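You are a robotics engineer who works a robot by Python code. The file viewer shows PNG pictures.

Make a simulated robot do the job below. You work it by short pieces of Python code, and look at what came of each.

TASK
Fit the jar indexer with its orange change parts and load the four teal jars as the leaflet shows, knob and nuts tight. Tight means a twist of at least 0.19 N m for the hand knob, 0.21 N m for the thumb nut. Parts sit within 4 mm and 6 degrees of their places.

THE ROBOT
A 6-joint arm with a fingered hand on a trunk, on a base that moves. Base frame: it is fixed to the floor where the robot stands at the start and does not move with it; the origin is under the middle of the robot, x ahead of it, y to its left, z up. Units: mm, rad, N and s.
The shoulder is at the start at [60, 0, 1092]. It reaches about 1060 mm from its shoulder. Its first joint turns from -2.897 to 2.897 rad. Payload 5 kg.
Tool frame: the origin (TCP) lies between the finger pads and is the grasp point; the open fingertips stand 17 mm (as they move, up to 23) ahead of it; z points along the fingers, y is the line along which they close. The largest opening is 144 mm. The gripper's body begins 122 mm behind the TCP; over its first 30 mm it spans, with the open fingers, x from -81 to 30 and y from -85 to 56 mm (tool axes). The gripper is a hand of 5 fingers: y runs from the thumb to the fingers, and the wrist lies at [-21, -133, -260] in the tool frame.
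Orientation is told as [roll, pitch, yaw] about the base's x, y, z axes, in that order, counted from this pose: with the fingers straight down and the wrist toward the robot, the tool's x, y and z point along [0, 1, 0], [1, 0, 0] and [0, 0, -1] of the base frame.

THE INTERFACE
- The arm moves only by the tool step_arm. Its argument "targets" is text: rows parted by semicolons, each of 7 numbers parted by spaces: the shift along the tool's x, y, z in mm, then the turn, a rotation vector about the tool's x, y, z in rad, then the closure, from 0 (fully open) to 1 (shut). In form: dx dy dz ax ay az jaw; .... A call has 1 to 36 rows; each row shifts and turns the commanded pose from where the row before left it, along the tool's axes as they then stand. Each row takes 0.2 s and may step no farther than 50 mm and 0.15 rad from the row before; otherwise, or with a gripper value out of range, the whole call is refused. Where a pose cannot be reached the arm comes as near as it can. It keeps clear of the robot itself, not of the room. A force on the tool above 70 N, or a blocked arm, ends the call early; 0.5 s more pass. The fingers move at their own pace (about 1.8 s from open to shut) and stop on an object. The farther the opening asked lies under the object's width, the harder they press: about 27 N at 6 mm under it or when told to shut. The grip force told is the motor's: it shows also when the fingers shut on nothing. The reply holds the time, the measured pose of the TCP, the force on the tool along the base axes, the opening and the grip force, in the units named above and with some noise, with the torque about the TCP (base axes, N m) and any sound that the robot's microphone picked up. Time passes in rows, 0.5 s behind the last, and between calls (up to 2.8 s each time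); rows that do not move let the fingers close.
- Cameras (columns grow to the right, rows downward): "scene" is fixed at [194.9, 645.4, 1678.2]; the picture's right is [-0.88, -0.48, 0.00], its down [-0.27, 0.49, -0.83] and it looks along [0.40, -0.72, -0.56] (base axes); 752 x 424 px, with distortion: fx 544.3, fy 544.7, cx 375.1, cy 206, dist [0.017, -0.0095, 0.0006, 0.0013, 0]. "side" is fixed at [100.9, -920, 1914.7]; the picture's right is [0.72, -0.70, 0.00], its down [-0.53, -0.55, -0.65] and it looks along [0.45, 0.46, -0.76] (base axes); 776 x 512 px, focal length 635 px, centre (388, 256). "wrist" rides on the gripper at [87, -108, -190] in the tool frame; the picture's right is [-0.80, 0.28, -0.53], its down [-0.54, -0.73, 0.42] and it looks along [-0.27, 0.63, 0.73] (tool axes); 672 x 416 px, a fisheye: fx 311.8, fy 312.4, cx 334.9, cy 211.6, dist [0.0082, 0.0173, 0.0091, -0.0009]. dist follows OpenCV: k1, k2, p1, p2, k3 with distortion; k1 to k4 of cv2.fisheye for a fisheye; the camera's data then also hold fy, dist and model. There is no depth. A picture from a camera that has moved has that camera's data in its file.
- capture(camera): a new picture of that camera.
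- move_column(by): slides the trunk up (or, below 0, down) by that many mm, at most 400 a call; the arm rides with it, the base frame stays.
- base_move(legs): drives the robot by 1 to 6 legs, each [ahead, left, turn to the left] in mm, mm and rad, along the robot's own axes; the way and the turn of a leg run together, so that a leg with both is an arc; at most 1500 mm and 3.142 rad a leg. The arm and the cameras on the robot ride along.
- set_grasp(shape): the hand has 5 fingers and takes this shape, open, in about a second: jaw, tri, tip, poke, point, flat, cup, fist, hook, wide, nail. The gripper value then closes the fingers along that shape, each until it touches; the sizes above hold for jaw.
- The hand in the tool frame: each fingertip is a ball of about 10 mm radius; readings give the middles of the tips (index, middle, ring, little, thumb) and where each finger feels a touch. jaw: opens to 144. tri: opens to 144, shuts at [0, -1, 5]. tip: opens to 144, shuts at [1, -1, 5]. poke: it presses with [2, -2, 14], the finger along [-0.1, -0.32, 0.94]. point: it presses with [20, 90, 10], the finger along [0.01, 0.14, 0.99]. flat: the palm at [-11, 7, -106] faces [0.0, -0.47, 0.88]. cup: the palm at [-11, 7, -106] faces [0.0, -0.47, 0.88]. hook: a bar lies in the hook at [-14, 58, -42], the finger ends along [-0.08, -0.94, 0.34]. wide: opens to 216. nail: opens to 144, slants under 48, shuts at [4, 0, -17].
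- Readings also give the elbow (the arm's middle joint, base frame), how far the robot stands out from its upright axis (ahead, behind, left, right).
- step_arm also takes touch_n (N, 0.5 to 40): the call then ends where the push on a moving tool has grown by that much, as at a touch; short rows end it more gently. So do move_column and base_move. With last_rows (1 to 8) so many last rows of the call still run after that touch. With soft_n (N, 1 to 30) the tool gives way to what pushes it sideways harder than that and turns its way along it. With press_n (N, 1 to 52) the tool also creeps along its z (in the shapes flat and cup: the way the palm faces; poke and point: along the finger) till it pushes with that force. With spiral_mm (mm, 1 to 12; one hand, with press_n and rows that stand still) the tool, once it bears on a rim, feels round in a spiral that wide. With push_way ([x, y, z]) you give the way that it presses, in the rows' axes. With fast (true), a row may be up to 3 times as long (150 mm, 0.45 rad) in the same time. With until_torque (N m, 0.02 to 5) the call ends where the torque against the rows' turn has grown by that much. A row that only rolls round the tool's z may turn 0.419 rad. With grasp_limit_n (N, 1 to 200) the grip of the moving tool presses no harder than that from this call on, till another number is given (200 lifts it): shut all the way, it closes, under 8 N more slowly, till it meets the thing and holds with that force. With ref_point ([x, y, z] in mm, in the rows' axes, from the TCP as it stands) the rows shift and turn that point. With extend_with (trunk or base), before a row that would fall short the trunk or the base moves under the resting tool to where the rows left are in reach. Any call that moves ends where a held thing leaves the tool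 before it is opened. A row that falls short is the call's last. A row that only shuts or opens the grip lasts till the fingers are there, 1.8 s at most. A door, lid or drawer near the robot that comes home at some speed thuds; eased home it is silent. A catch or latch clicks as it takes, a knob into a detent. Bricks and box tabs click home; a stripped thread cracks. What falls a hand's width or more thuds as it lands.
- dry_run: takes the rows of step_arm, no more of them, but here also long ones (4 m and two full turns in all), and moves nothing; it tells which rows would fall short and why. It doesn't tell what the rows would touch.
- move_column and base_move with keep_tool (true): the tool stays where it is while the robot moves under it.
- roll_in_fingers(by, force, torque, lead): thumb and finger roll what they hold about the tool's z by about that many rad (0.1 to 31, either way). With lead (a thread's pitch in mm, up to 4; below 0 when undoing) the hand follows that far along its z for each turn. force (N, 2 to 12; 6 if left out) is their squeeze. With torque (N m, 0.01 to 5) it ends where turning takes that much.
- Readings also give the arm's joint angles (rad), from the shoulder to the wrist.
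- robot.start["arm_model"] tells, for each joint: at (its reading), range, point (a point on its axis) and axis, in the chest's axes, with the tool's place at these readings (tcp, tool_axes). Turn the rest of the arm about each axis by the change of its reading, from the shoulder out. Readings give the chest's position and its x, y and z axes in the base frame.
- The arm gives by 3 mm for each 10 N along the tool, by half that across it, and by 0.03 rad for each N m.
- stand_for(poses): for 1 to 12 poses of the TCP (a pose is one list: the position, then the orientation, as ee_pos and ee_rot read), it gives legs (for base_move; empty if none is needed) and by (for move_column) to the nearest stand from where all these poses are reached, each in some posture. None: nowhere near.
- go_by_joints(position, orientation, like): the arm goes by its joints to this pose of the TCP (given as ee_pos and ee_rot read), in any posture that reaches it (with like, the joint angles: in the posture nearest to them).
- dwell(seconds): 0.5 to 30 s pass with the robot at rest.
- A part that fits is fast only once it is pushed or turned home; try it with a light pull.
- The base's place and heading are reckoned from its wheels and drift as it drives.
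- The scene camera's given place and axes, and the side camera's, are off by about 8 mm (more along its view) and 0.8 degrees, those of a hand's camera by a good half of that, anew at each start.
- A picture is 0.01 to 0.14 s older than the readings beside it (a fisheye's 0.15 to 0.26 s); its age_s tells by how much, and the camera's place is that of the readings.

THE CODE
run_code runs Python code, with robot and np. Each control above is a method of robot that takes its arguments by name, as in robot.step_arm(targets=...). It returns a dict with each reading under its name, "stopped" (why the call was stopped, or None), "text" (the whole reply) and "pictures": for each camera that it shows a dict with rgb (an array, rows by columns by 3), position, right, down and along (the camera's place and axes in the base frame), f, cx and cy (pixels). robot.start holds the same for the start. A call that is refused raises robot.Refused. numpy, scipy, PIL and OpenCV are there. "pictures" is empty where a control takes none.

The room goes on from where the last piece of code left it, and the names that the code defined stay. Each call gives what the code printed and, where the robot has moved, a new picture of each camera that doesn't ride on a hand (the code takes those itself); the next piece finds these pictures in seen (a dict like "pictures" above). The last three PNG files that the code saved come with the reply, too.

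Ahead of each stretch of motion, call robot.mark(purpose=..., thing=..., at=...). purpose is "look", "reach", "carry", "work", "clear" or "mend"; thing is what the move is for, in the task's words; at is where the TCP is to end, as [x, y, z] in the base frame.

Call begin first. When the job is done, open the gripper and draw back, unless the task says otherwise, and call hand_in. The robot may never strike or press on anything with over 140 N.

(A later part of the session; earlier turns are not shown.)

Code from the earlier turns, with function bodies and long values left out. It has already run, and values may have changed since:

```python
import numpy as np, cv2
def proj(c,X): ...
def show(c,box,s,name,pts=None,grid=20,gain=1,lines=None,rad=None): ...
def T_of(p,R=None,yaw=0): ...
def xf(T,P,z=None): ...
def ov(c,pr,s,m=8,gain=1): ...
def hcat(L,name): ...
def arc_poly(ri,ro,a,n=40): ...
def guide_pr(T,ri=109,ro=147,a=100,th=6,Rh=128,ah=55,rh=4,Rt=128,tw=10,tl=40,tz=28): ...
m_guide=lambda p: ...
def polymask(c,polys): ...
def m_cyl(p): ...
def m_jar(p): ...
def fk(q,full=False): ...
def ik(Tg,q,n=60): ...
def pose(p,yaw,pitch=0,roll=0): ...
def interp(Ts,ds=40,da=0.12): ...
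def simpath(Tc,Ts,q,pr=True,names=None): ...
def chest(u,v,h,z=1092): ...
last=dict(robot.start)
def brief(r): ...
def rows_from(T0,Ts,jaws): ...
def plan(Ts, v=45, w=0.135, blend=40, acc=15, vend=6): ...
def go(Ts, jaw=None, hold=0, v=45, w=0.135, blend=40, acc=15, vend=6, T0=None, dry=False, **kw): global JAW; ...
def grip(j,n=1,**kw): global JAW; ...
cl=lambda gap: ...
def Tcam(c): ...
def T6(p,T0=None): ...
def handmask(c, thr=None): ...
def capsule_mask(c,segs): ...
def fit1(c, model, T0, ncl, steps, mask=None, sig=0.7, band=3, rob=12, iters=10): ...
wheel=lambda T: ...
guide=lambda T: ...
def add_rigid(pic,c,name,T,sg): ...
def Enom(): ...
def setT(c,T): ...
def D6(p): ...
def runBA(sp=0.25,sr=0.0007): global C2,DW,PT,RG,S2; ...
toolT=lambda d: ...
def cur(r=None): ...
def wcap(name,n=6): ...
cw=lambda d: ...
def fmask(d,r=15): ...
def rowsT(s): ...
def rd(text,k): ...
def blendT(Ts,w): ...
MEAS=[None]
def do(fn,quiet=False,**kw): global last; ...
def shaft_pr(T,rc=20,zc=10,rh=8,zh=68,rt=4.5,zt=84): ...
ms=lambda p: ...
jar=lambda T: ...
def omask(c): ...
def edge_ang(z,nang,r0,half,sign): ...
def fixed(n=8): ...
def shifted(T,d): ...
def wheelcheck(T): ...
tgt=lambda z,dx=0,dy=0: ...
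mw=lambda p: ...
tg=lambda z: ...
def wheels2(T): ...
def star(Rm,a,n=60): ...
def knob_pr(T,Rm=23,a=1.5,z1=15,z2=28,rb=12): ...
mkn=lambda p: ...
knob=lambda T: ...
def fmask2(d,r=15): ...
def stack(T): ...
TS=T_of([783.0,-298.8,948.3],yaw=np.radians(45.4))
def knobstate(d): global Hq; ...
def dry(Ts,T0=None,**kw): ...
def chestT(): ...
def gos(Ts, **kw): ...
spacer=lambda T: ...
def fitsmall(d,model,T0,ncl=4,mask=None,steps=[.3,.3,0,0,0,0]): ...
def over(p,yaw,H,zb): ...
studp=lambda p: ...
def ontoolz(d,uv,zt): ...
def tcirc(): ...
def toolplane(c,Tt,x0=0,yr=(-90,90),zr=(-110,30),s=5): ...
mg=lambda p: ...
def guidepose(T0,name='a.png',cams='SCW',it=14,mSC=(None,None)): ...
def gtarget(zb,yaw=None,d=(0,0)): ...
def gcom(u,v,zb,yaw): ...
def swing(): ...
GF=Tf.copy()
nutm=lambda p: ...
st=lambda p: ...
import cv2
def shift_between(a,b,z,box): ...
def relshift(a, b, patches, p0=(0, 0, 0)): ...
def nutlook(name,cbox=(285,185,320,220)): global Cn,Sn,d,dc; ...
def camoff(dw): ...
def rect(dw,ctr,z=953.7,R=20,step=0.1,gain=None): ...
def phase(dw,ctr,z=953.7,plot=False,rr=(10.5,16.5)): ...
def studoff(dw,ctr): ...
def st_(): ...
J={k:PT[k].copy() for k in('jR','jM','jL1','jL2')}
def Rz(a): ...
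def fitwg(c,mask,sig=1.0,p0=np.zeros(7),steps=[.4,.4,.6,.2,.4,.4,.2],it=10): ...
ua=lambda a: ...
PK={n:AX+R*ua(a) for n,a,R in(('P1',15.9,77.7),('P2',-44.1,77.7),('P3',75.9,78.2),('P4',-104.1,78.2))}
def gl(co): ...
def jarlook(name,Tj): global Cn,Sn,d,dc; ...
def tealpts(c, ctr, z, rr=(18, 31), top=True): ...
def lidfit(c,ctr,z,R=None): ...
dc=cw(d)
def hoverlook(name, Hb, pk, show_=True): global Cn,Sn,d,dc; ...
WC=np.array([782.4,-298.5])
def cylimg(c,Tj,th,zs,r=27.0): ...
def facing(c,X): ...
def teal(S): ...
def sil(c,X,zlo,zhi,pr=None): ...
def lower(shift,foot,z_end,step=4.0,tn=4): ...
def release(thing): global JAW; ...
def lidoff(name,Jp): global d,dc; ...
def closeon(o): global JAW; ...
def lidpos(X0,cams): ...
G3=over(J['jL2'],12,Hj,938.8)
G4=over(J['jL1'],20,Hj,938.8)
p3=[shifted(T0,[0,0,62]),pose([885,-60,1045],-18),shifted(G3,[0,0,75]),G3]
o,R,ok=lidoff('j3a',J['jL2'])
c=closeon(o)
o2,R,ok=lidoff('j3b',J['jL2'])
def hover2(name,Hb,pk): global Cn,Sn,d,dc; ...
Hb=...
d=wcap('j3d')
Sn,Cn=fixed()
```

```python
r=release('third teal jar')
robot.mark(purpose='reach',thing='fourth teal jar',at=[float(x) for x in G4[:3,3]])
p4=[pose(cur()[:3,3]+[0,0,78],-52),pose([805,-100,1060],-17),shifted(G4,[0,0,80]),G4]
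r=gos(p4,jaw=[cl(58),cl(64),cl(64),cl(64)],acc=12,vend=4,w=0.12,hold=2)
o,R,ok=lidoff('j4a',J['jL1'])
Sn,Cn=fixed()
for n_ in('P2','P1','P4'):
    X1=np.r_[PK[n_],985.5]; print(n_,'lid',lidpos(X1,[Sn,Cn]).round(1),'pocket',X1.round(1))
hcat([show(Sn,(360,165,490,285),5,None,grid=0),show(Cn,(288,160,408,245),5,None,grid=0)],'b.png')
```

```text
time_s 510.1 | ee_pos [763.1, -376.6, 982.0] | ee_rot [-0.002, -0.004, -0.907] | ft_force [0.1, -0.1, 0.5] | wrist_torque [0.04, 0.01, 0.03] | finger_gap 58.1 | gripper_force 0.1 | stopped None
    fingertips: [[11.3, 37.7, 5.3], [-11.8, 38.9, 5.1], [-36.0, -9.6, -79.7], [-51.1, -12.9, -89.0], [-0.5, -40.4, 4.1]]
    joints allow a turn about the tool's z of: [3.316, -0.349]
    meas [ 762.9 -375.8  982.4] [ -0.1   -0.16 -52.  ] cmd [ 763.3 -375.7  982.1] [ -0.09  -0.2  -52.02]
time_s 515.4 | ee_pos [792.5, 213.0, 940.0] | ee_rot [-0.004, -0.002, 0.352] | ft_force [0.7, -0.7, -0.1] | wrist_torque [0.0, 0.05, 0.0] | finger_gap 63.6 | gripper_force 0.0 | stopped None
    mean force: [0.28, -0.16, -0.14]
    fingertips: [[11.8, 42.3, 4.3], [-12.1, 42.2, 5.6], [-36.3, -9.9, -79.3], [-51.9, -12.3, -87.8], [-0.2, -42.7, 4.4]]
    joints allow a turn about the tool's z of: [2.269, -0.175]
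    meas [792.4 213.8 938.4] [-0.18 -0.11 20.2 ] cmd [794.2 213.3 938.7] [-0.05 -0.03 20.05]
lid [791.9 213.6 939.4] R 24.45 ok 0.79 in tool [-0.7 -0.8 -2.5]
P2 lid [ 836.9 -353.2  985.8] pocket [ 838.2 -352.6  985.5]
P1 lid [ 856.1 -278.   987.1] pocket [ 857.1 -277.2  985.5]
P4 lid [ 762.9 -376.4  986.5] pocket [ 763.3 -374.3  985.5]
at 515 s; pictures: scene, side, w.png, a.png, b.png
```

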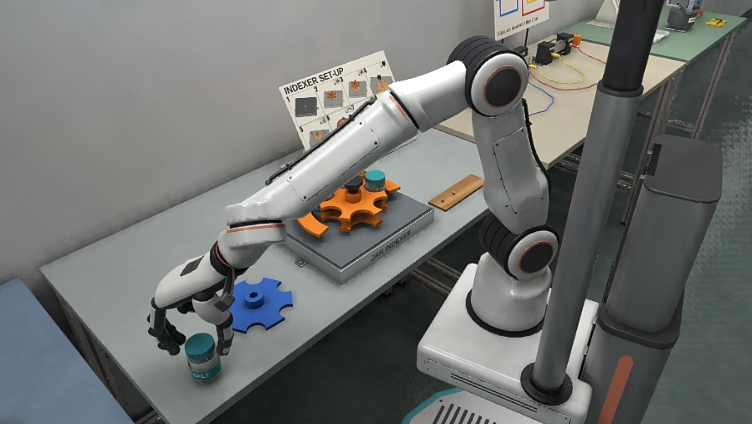

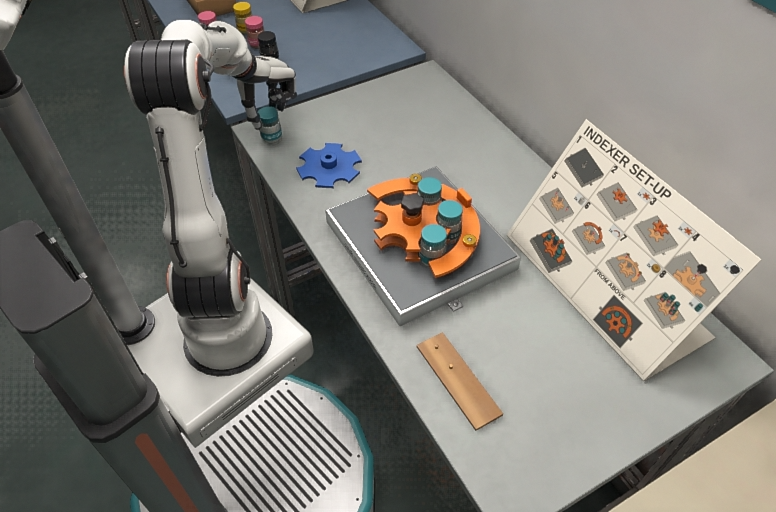

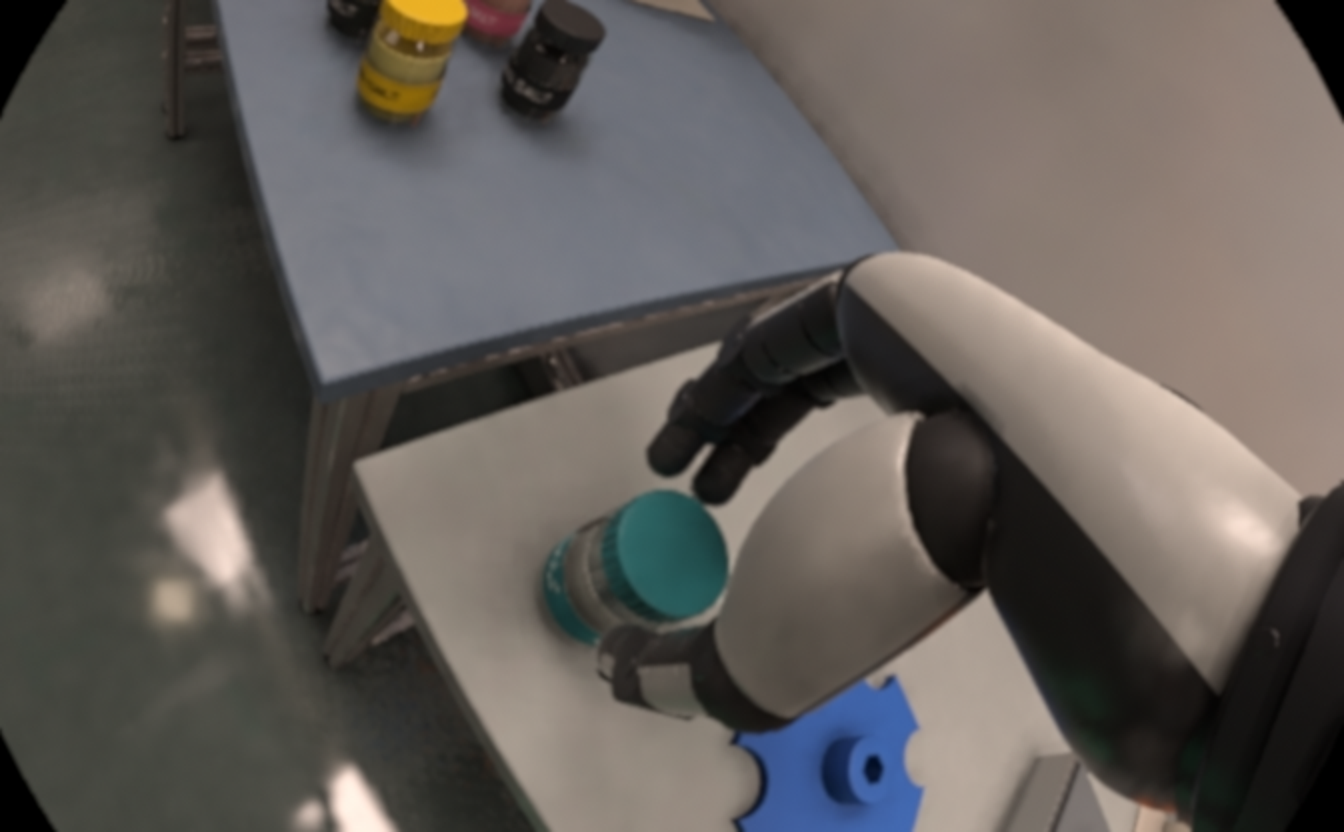

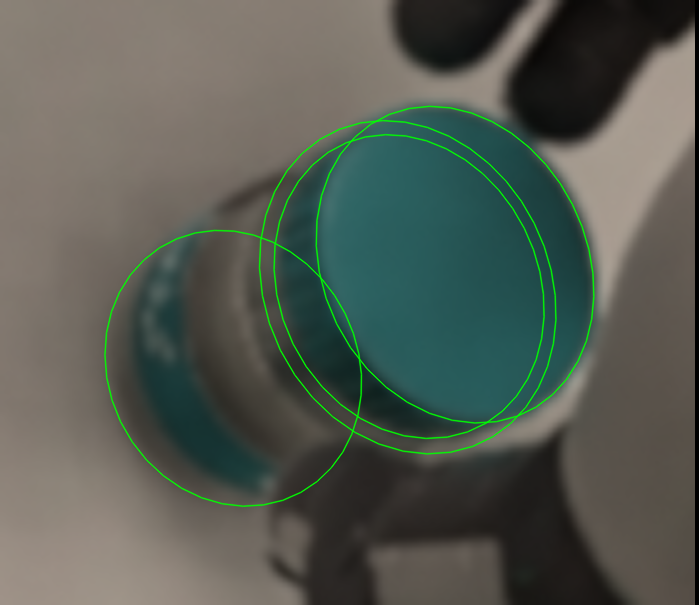

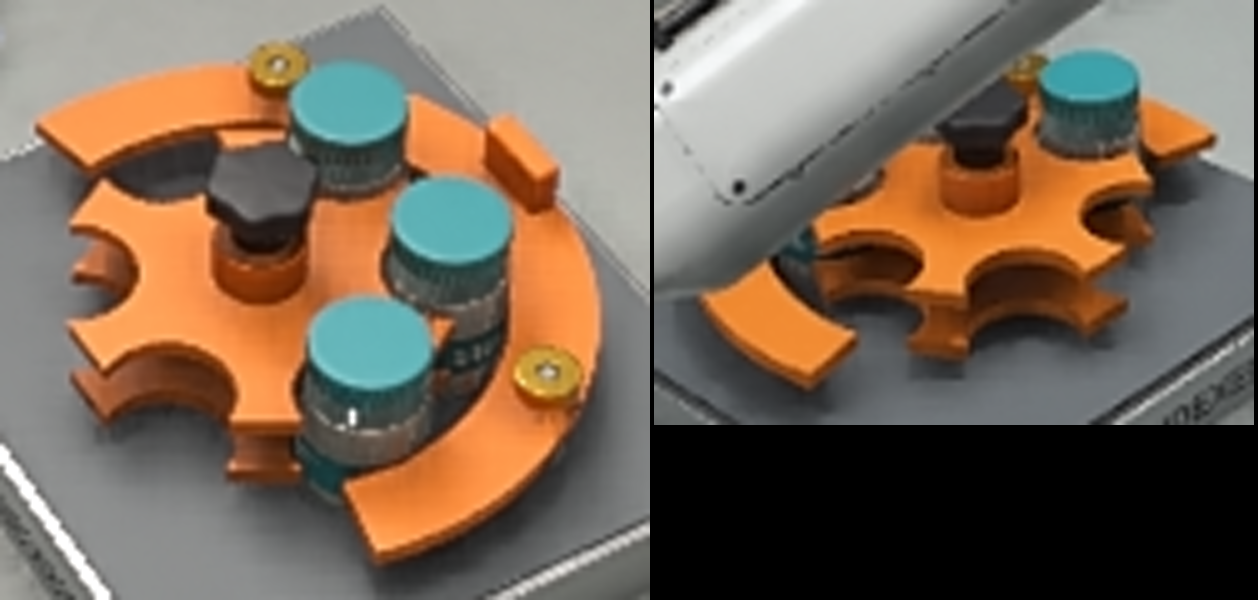

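```python
c=closeon(o-[0.5,0.6,0])
o2,R,ok=lidoff('j4b',J['jL1'])
if 40<last['finger_gap']<47 and last['gripper_force']>12:
    Hb=T_of([(o2[0]*2+c[0])/3,(o2[1]*2+c[1])/3,o2[2]+79])
    pk3=WC+78.2*ua(76.2)
    B=over(pk3,18,Hb,963)
    robot.mark(purpose='carry',thing='fourth teal jar',at=[float(x) for x in over(pk3,18,Hb,905.4)[:3,3]])
    T0=cur()
    r=gos([shifted(T0,[0,0,125]),shifted(B,[0,0,38]),B],acc=10,vend=4,hold=3,blend=[60,25])
    X=hover2('j4c',Hb,pk3)
```

```text
yaw 20.2 tq [0.02, 0.01, -0.01] F [-0.8, -0.5, 0.3] gap 43.6 grip 20.1 c [1.2 1.8 4.8] 25.0 D [32.6 33.4 32.7] tipx [ 12.5 -12.5  -0.3] None
lid [795.1 213.7 940.5] R 24.72 ok 0.63 in tool [ 0.5  3.3 -1.9]
time_s 522.0 | ee_pos [799.1, -225.3, 1040.8] | ee_rot [0.001, -0.002, 0.318] | ft_force [0.5, 0.4, -3.3] | wrist_torque [-0.01, -0.01, 0.0] | finger_gap 44.1 | gripper_force 19.9 | stopped None
    mean force: [0.4, -0.01, -2.16]
    fingertips: [[12.5, 32.4, 5.3], [-12.5, 32.3, 4.5], [-34.8, -6.1, -93.1], [-53.9, -7.0, -100.5], [0.8, -30.3, 4.7]]
    touch: [[10.1, 24.3, 5.2], [-9.5, 25.3, 5.3], -, -, [0.5, -22.8, 4.7]]
    joints allow a turn about the tool's z of: [0.175, -1.571]
    meas [ 798.8 -224.7 1040.5] [ 0.03 -0.07 18.26] cmd [ 798.6 -224.3 1040.2] [ 0.01 -0.02 18.06]
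readings: pocket - lid [-0.1  0.4]
lid in tool (wrist) [ 0.   3.5 -1.9] R 24.94 ok 0.59
wheel (wrist) [ 781.9 -297.2] ang 46.04 dz 2.7 guide-wheel [-1.5 -0.4]
wrist: pocket - lid [-0.3  1.3]
S lid [-25.7  23.4  -1.2] label [-23.8  24.    0.1] [ 0.71 -0.71]
C lid [-24.1  23.   -0.5] label [-23.   28.8   2.9] [-0.82 -0.57]
fixed: pocket - label [1.2 2.1]
at 522 s; pictures: scene, side, w.png, a.png
```

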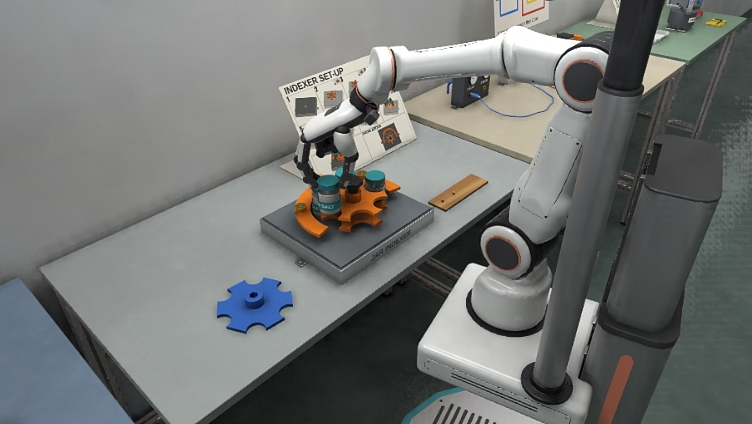

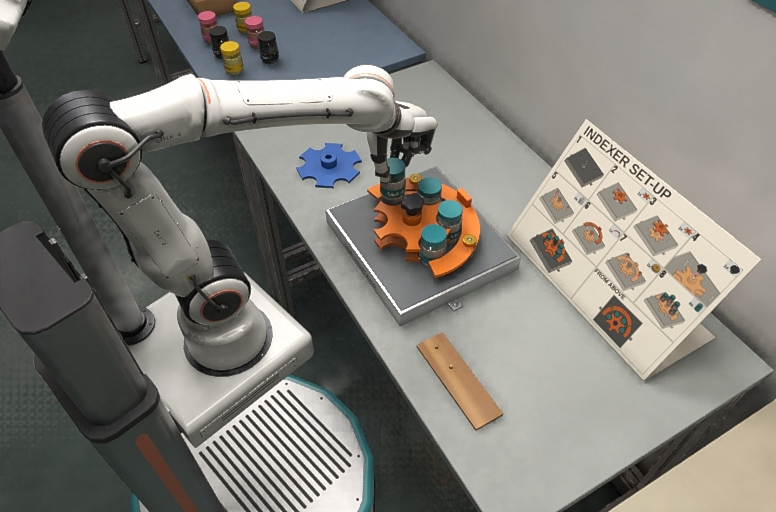

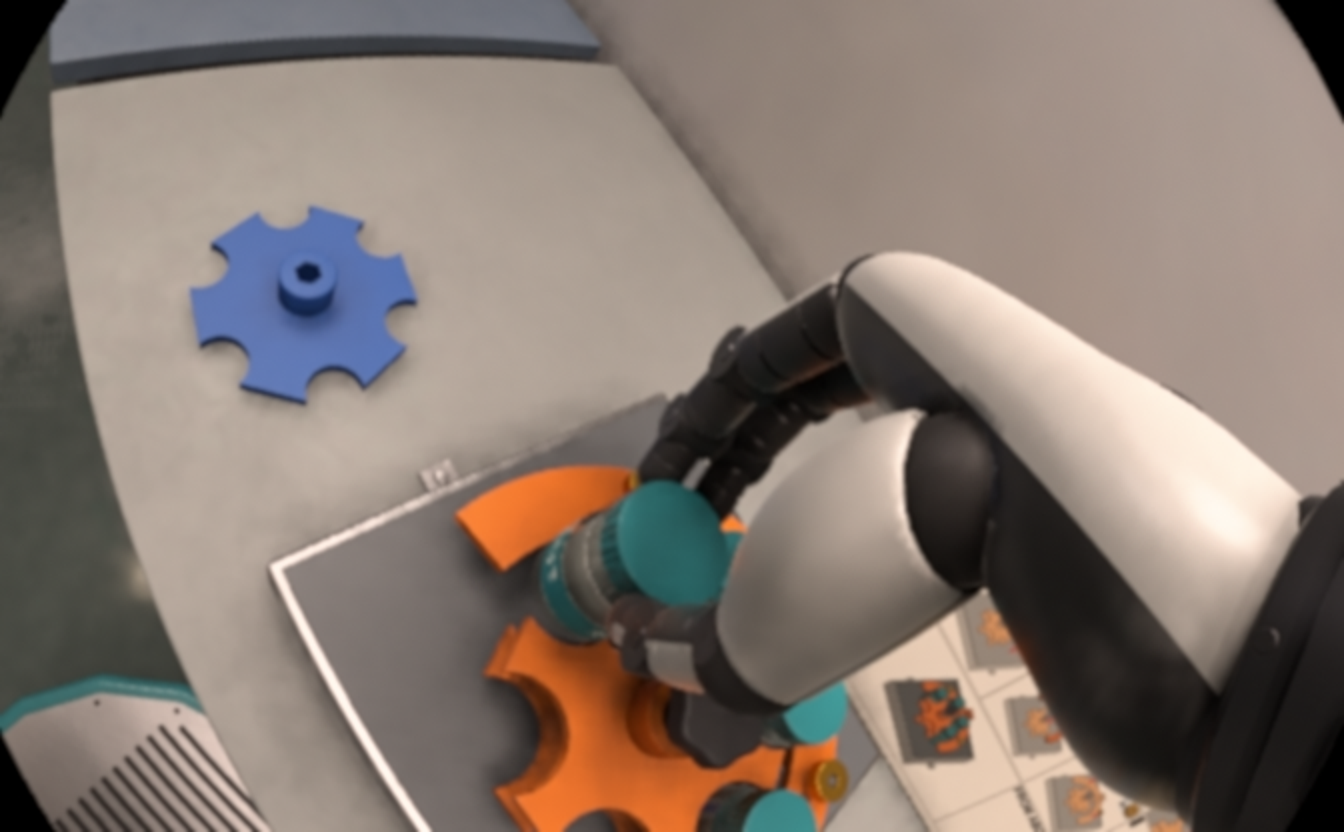

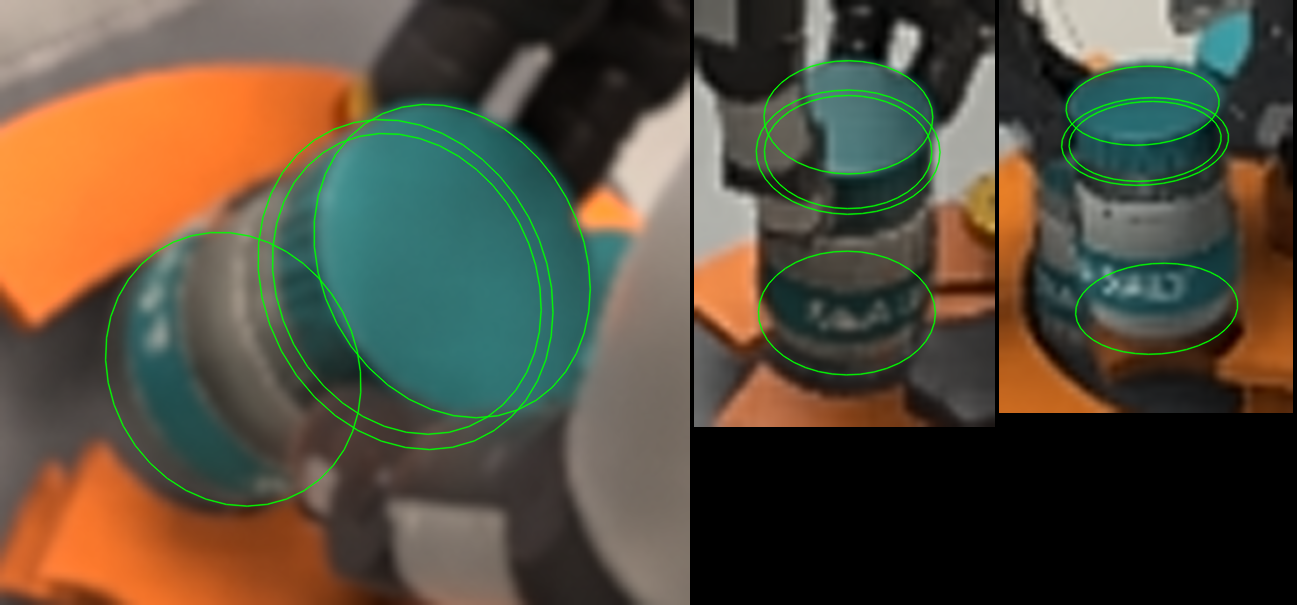

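```python
r=lower((-0.3,0.7),(2.0,1.4),905.4+Hb[2,3]-2.5)
d=wcap('j4d'); Sn,Cn=fixed(); hcat([show(Sn,(355,145,445,235),7,None,grid=0),show(Cn,(285,150,375,240),7,None,grid=0)],'a.png')
```

```text
time_s 526.1 | ee_pos [798.2, -223.6, 984.0] | ee_rot [0.007, -0.033, 0.318] | ft_force [-0.2, 0.6, -0.9] | wrist_torque [0.01, -0.02, 0.03] | finger_gap 44.0 | gripper_force 19.8 | stopped stopped in row 18: the force on the tool changed by as much as was asked; the commanded pose now lies on the row's line, as far along as the tool got
    fingertips: [[11.8, 32.3, 5.0], [-12.5, 32.3, 4.5], [-34.8, -6.1, -93.1], [-53.9, -7.0, -100.5], [0.3, -30.7, 4.3]]
    touch: [[9.5, 25.0, 5.1], [-10.0, 24.5, 5.3], -, -, [1.4, -22.9, 3.4]]
    joints allow a turn about the tool's z of: [0.175, -1.571]
    stopped in row 18: the force on the tool changed by as much as was asked; the commanded pose now lies on the row's line, as far along as the tool got
    meas [ 797.6 -223.5  984.1] [ 0.4  -1.86 18.24] cmd [ 797.6 -223.5  984.1] [ 0.4  -1.86 18.24]
at 526 s; pictures: scene, side, w.png, a.png
```

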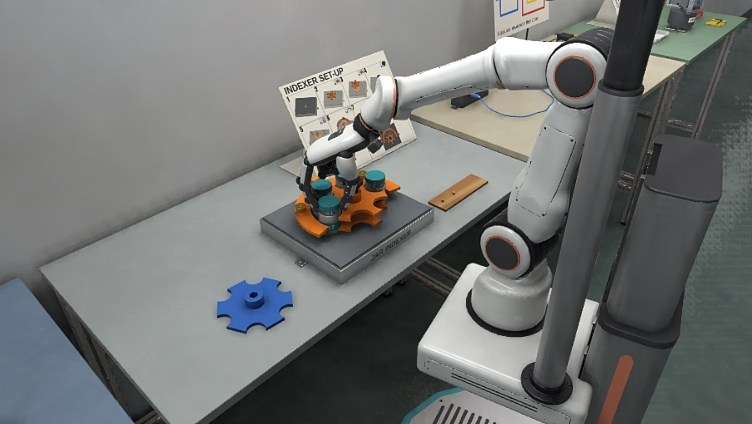

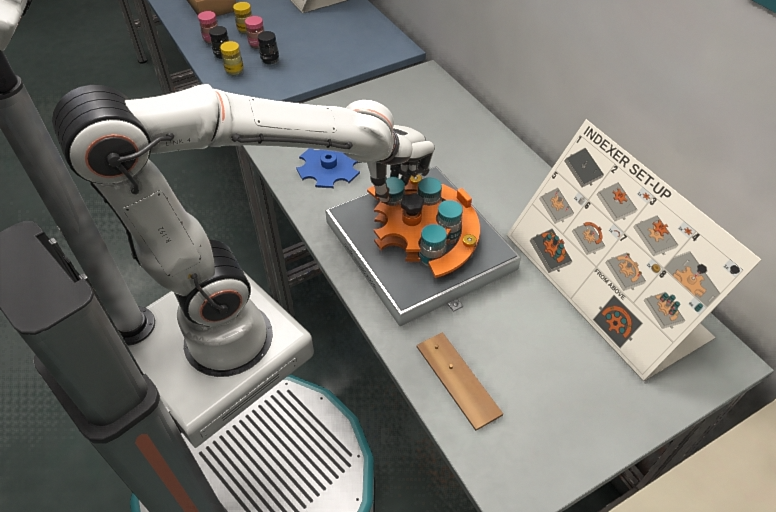

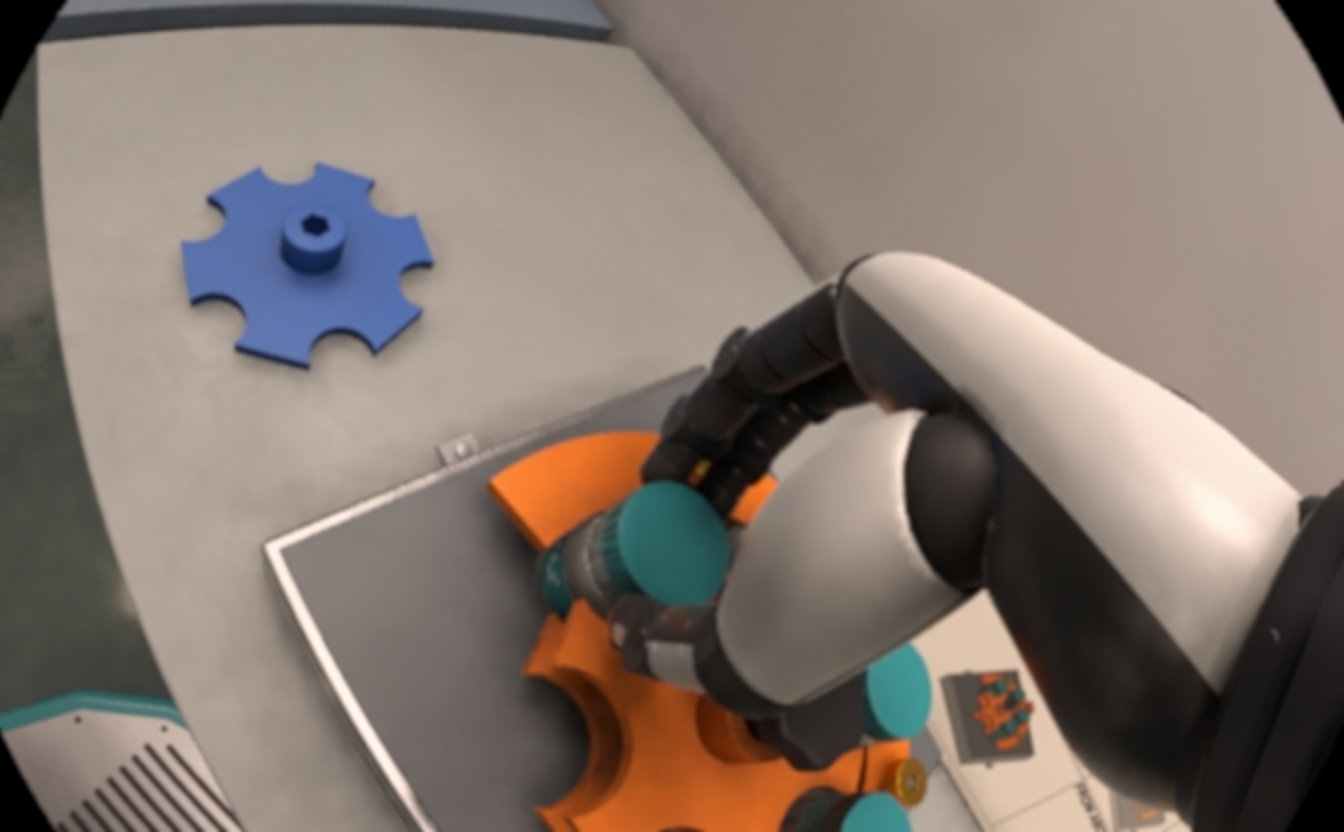

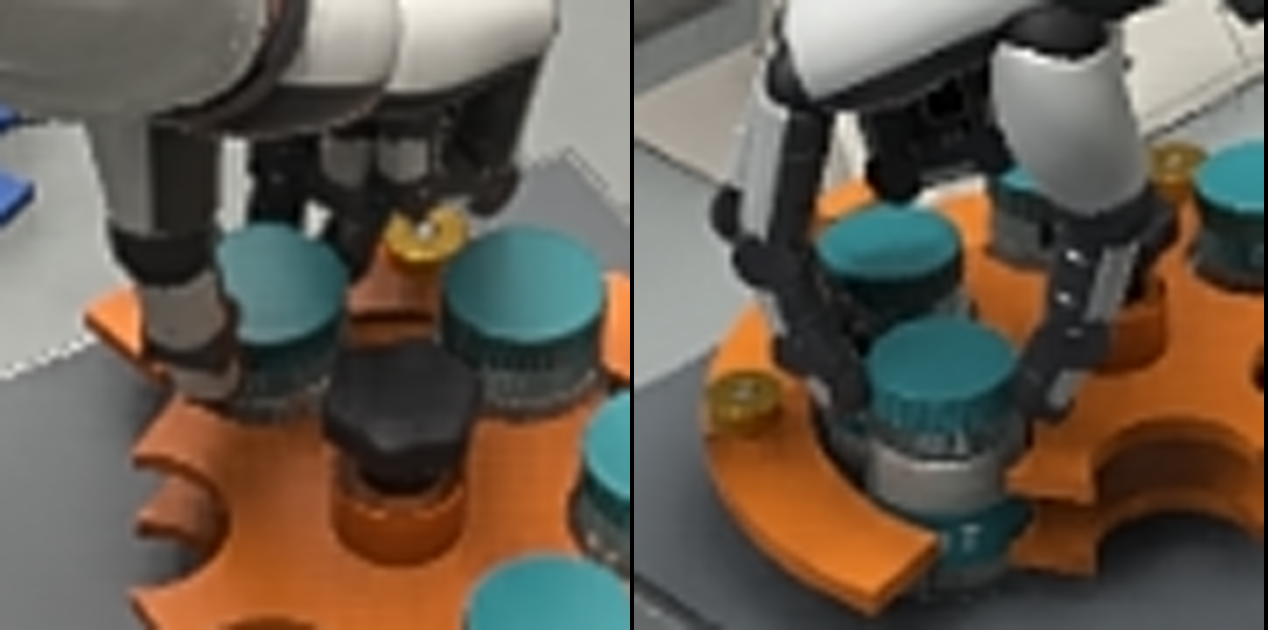

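```python
E=pose([810,-150,1170],26)
robot.mark(purpose='clear',thing='fourth teal jar',at=[810.,-150.,1170.])
JAW=cl(57); r=do('step_arm',targets='0 0 0.8 0 0 0 %.4f; 0 0 0 0 0 0 %.4f'%(cl(46),JAW))
r=gos([pose(cur()[:3,3]+[0,0,85],18),E],jaw=[cl(60),0.0],acc=12,vend=6,hold=3)
d=wcap('end',10); dc=cw(d); Sn,Cn=fixed(16)
tl=lambda c_,k:cv2.dilate((teal(np.asarray(c_['rgb'],float))>0.15).astype(np.uint8),np.ones((k,k),np.uint8))==0
p,m=fitwg([Sn,Cn],[omask(Sn)&tl(Sn,3),omask(Cn)&tl(Cn,3)],sig=0.7); W0=TS[:2,3]+p[:2]; a0=45.4+p[3]
print('wheel',W0.round(1),'ang %.2f dz %.1f'%(a0,p[2]),'guide-wheel',(GF[:2,3]+p[4:6]-W0).round(1),'gang %.2f'%p[6])
for a in(30,-30,-90,-150):
    X1=np.r_[W0+78*ua(a0+a),985.5]; Xl=lidpos(X1,[Sn,Cn]); print(a,'lid',Xl.round(1),'off pocket',(Xl-X1).round(1))
hcat([show(Sn,(360,160,490,285),5,None,grid=0),show(Cn,(285,155,410,250),5,None,grid=0)],'b.png')
hcat([show(Sn,(515,215,665,360),5,None,grid=0),show(Cn,(320,115,415,180),6,None,grid=0)],'a.png')
```

```text
time_s 528.1 | ee_pos [798.2, -222.8, 981.6] | ee_rot [0.007, -0.033, 0.318] | ft_force [-0.2, 0.3, 0.3] | wrist_torque [-0.01, -0.03, 0.04] | finger_gap 58.0 | gripper_force 0.1 | stopped None
    fingertips: [[11.5, 38.0, 5.2], [-13.0, 38.3, 5.1], [-35.2, -10.4, -79.3], [-51.1, -12.5, -88.2], [-0.3, -39.3, 4.0]]
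    joints allow a turn about the tool's z of: [0.175, -1.571]
    meas [ 798.  -222.8  981.9] [ 0.39 -1.97 18.22] cmd [ 797.8 -223.3  983. ] [ 0.4  -1.89 18.24]
time_s 530.8 | ee_pos [811.7, -150.3, 1170.1] | ee_rot [0.001, -0.002, 0.449] | ft_force [0.4, 0.8, 0.4] | wrist_torque [-0.04, 0.01, 0.01] | finger_gap 138.5 | gripper_force 0.0 | stopped None
    mean force: [0.19, 0.25, 0.17]
    fingertips: [[12.0, 74.2, 7.0], [-12.3, 81.5, 6.0], [-35.2, -10.4, -79.3], [-51.1, -12.5, -88.2], [-0.2, -82.6, 3.5]]
    joints allow a turn about the tool's z of: [2.443, -1.571]
    meas [ 811.3 -149.6 1170.4] [ 0.1  -0.14 25.7 ] cmd [ 810.3 -149.9 1170.1] [ 0.02 -0.04 25.92]
wheel [ 781.9 -298.9] ang 46.03 dz 0.2 guide-wheel [-1.2  0.5] gang -0.04
30 lid [ 799.6 -222.5  986.1] off pocket [-1.2  0.8  0.6]
-30 lid [ 857.2 -277.3  986.2] off pocket [0.3 0.  0.7]
-90 lid [ 836.1 -353.8  986.8] off pocket [-2.  -0.8  1.3]
-150 lid [ 762.8 -376.5  986.5] off pocket [-0.3 -1.9  1. ]
at 531 s; pictures: scene, side, w.png, b.png, a.png
```

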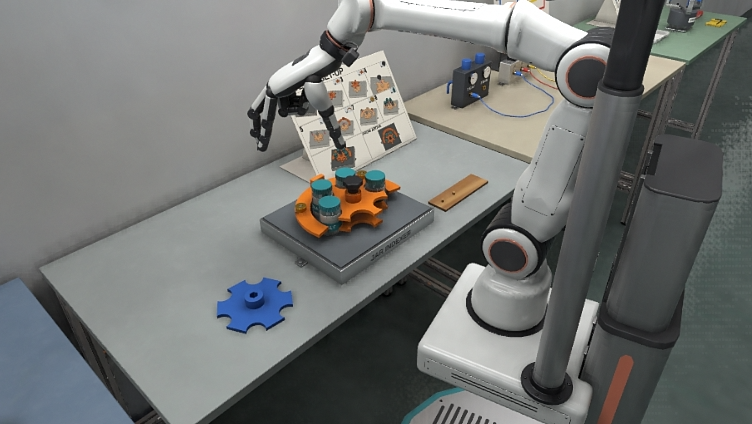

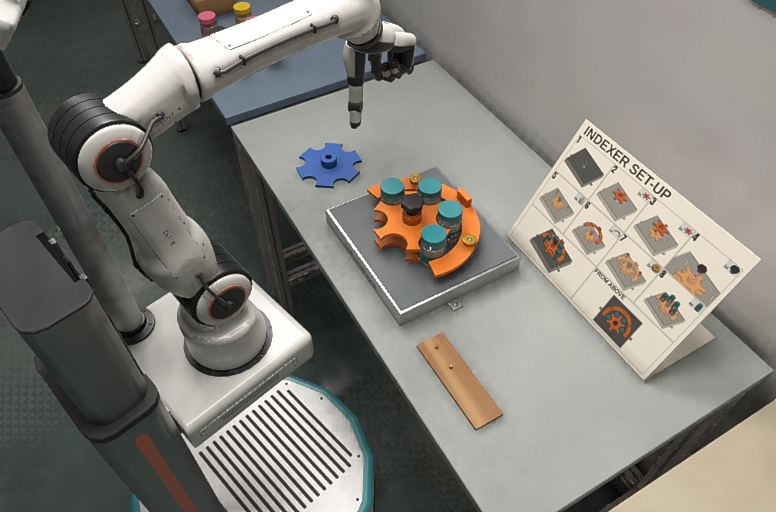

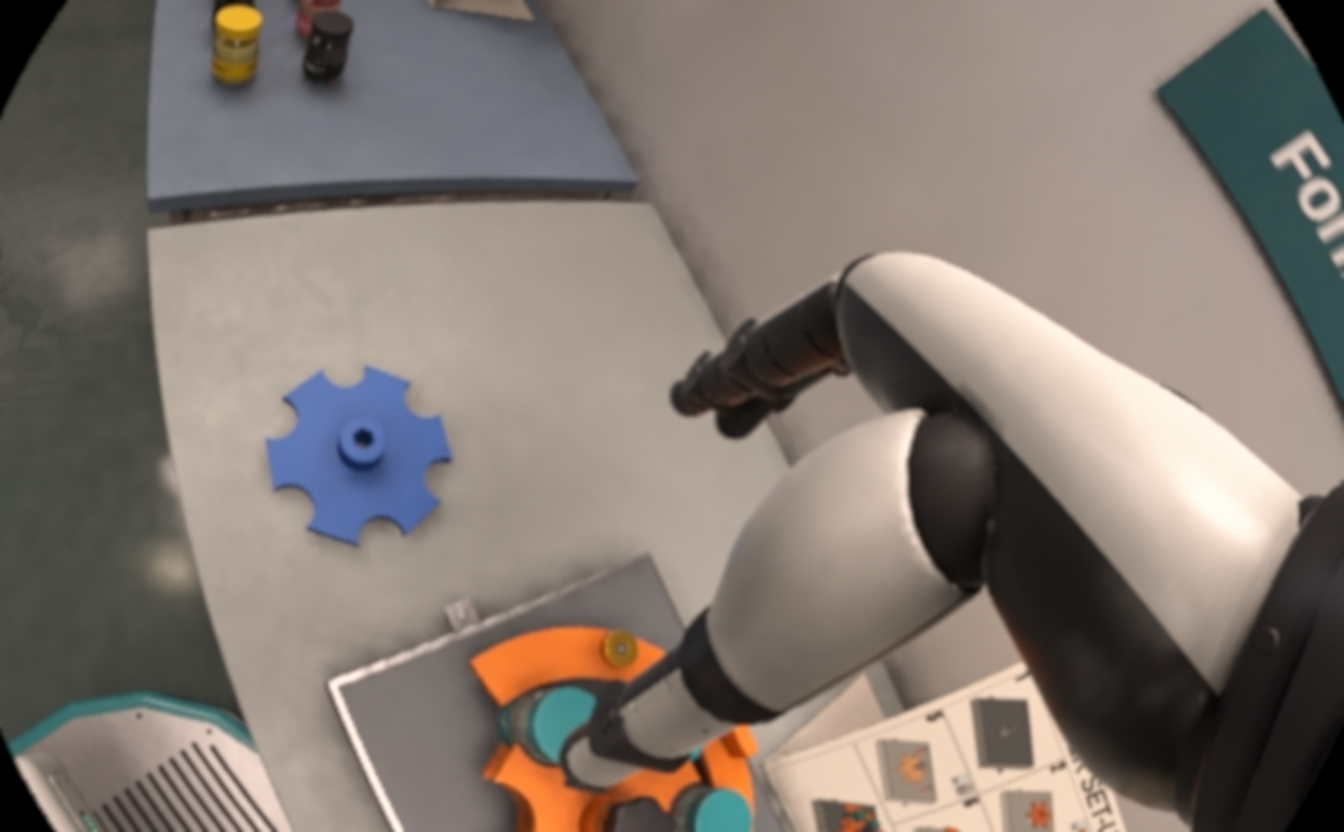

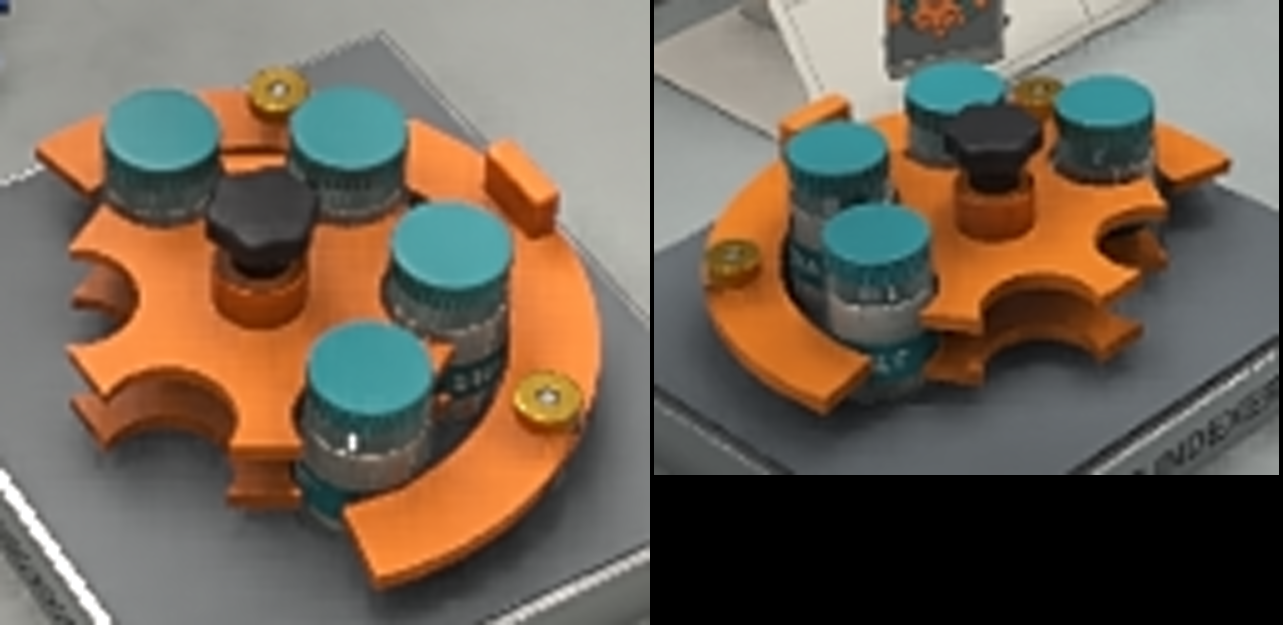

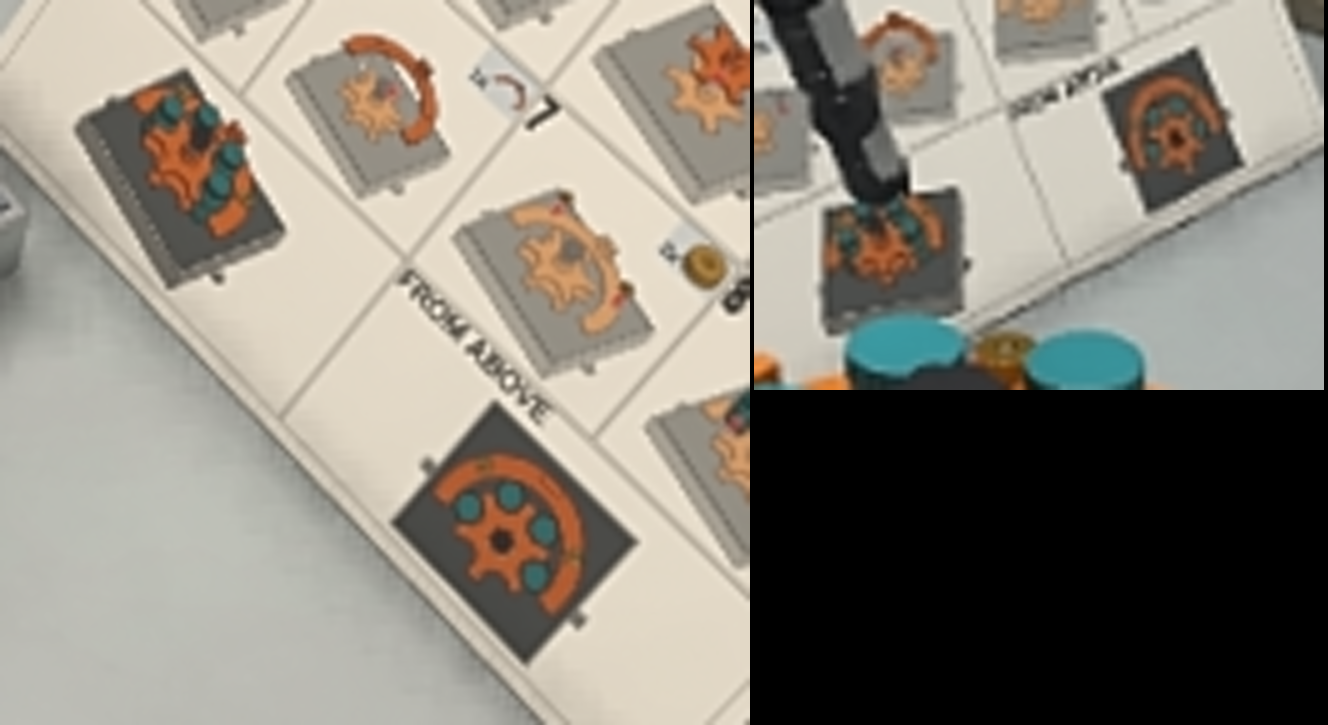

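Request:
hand_in()

```text
Handed in.
```

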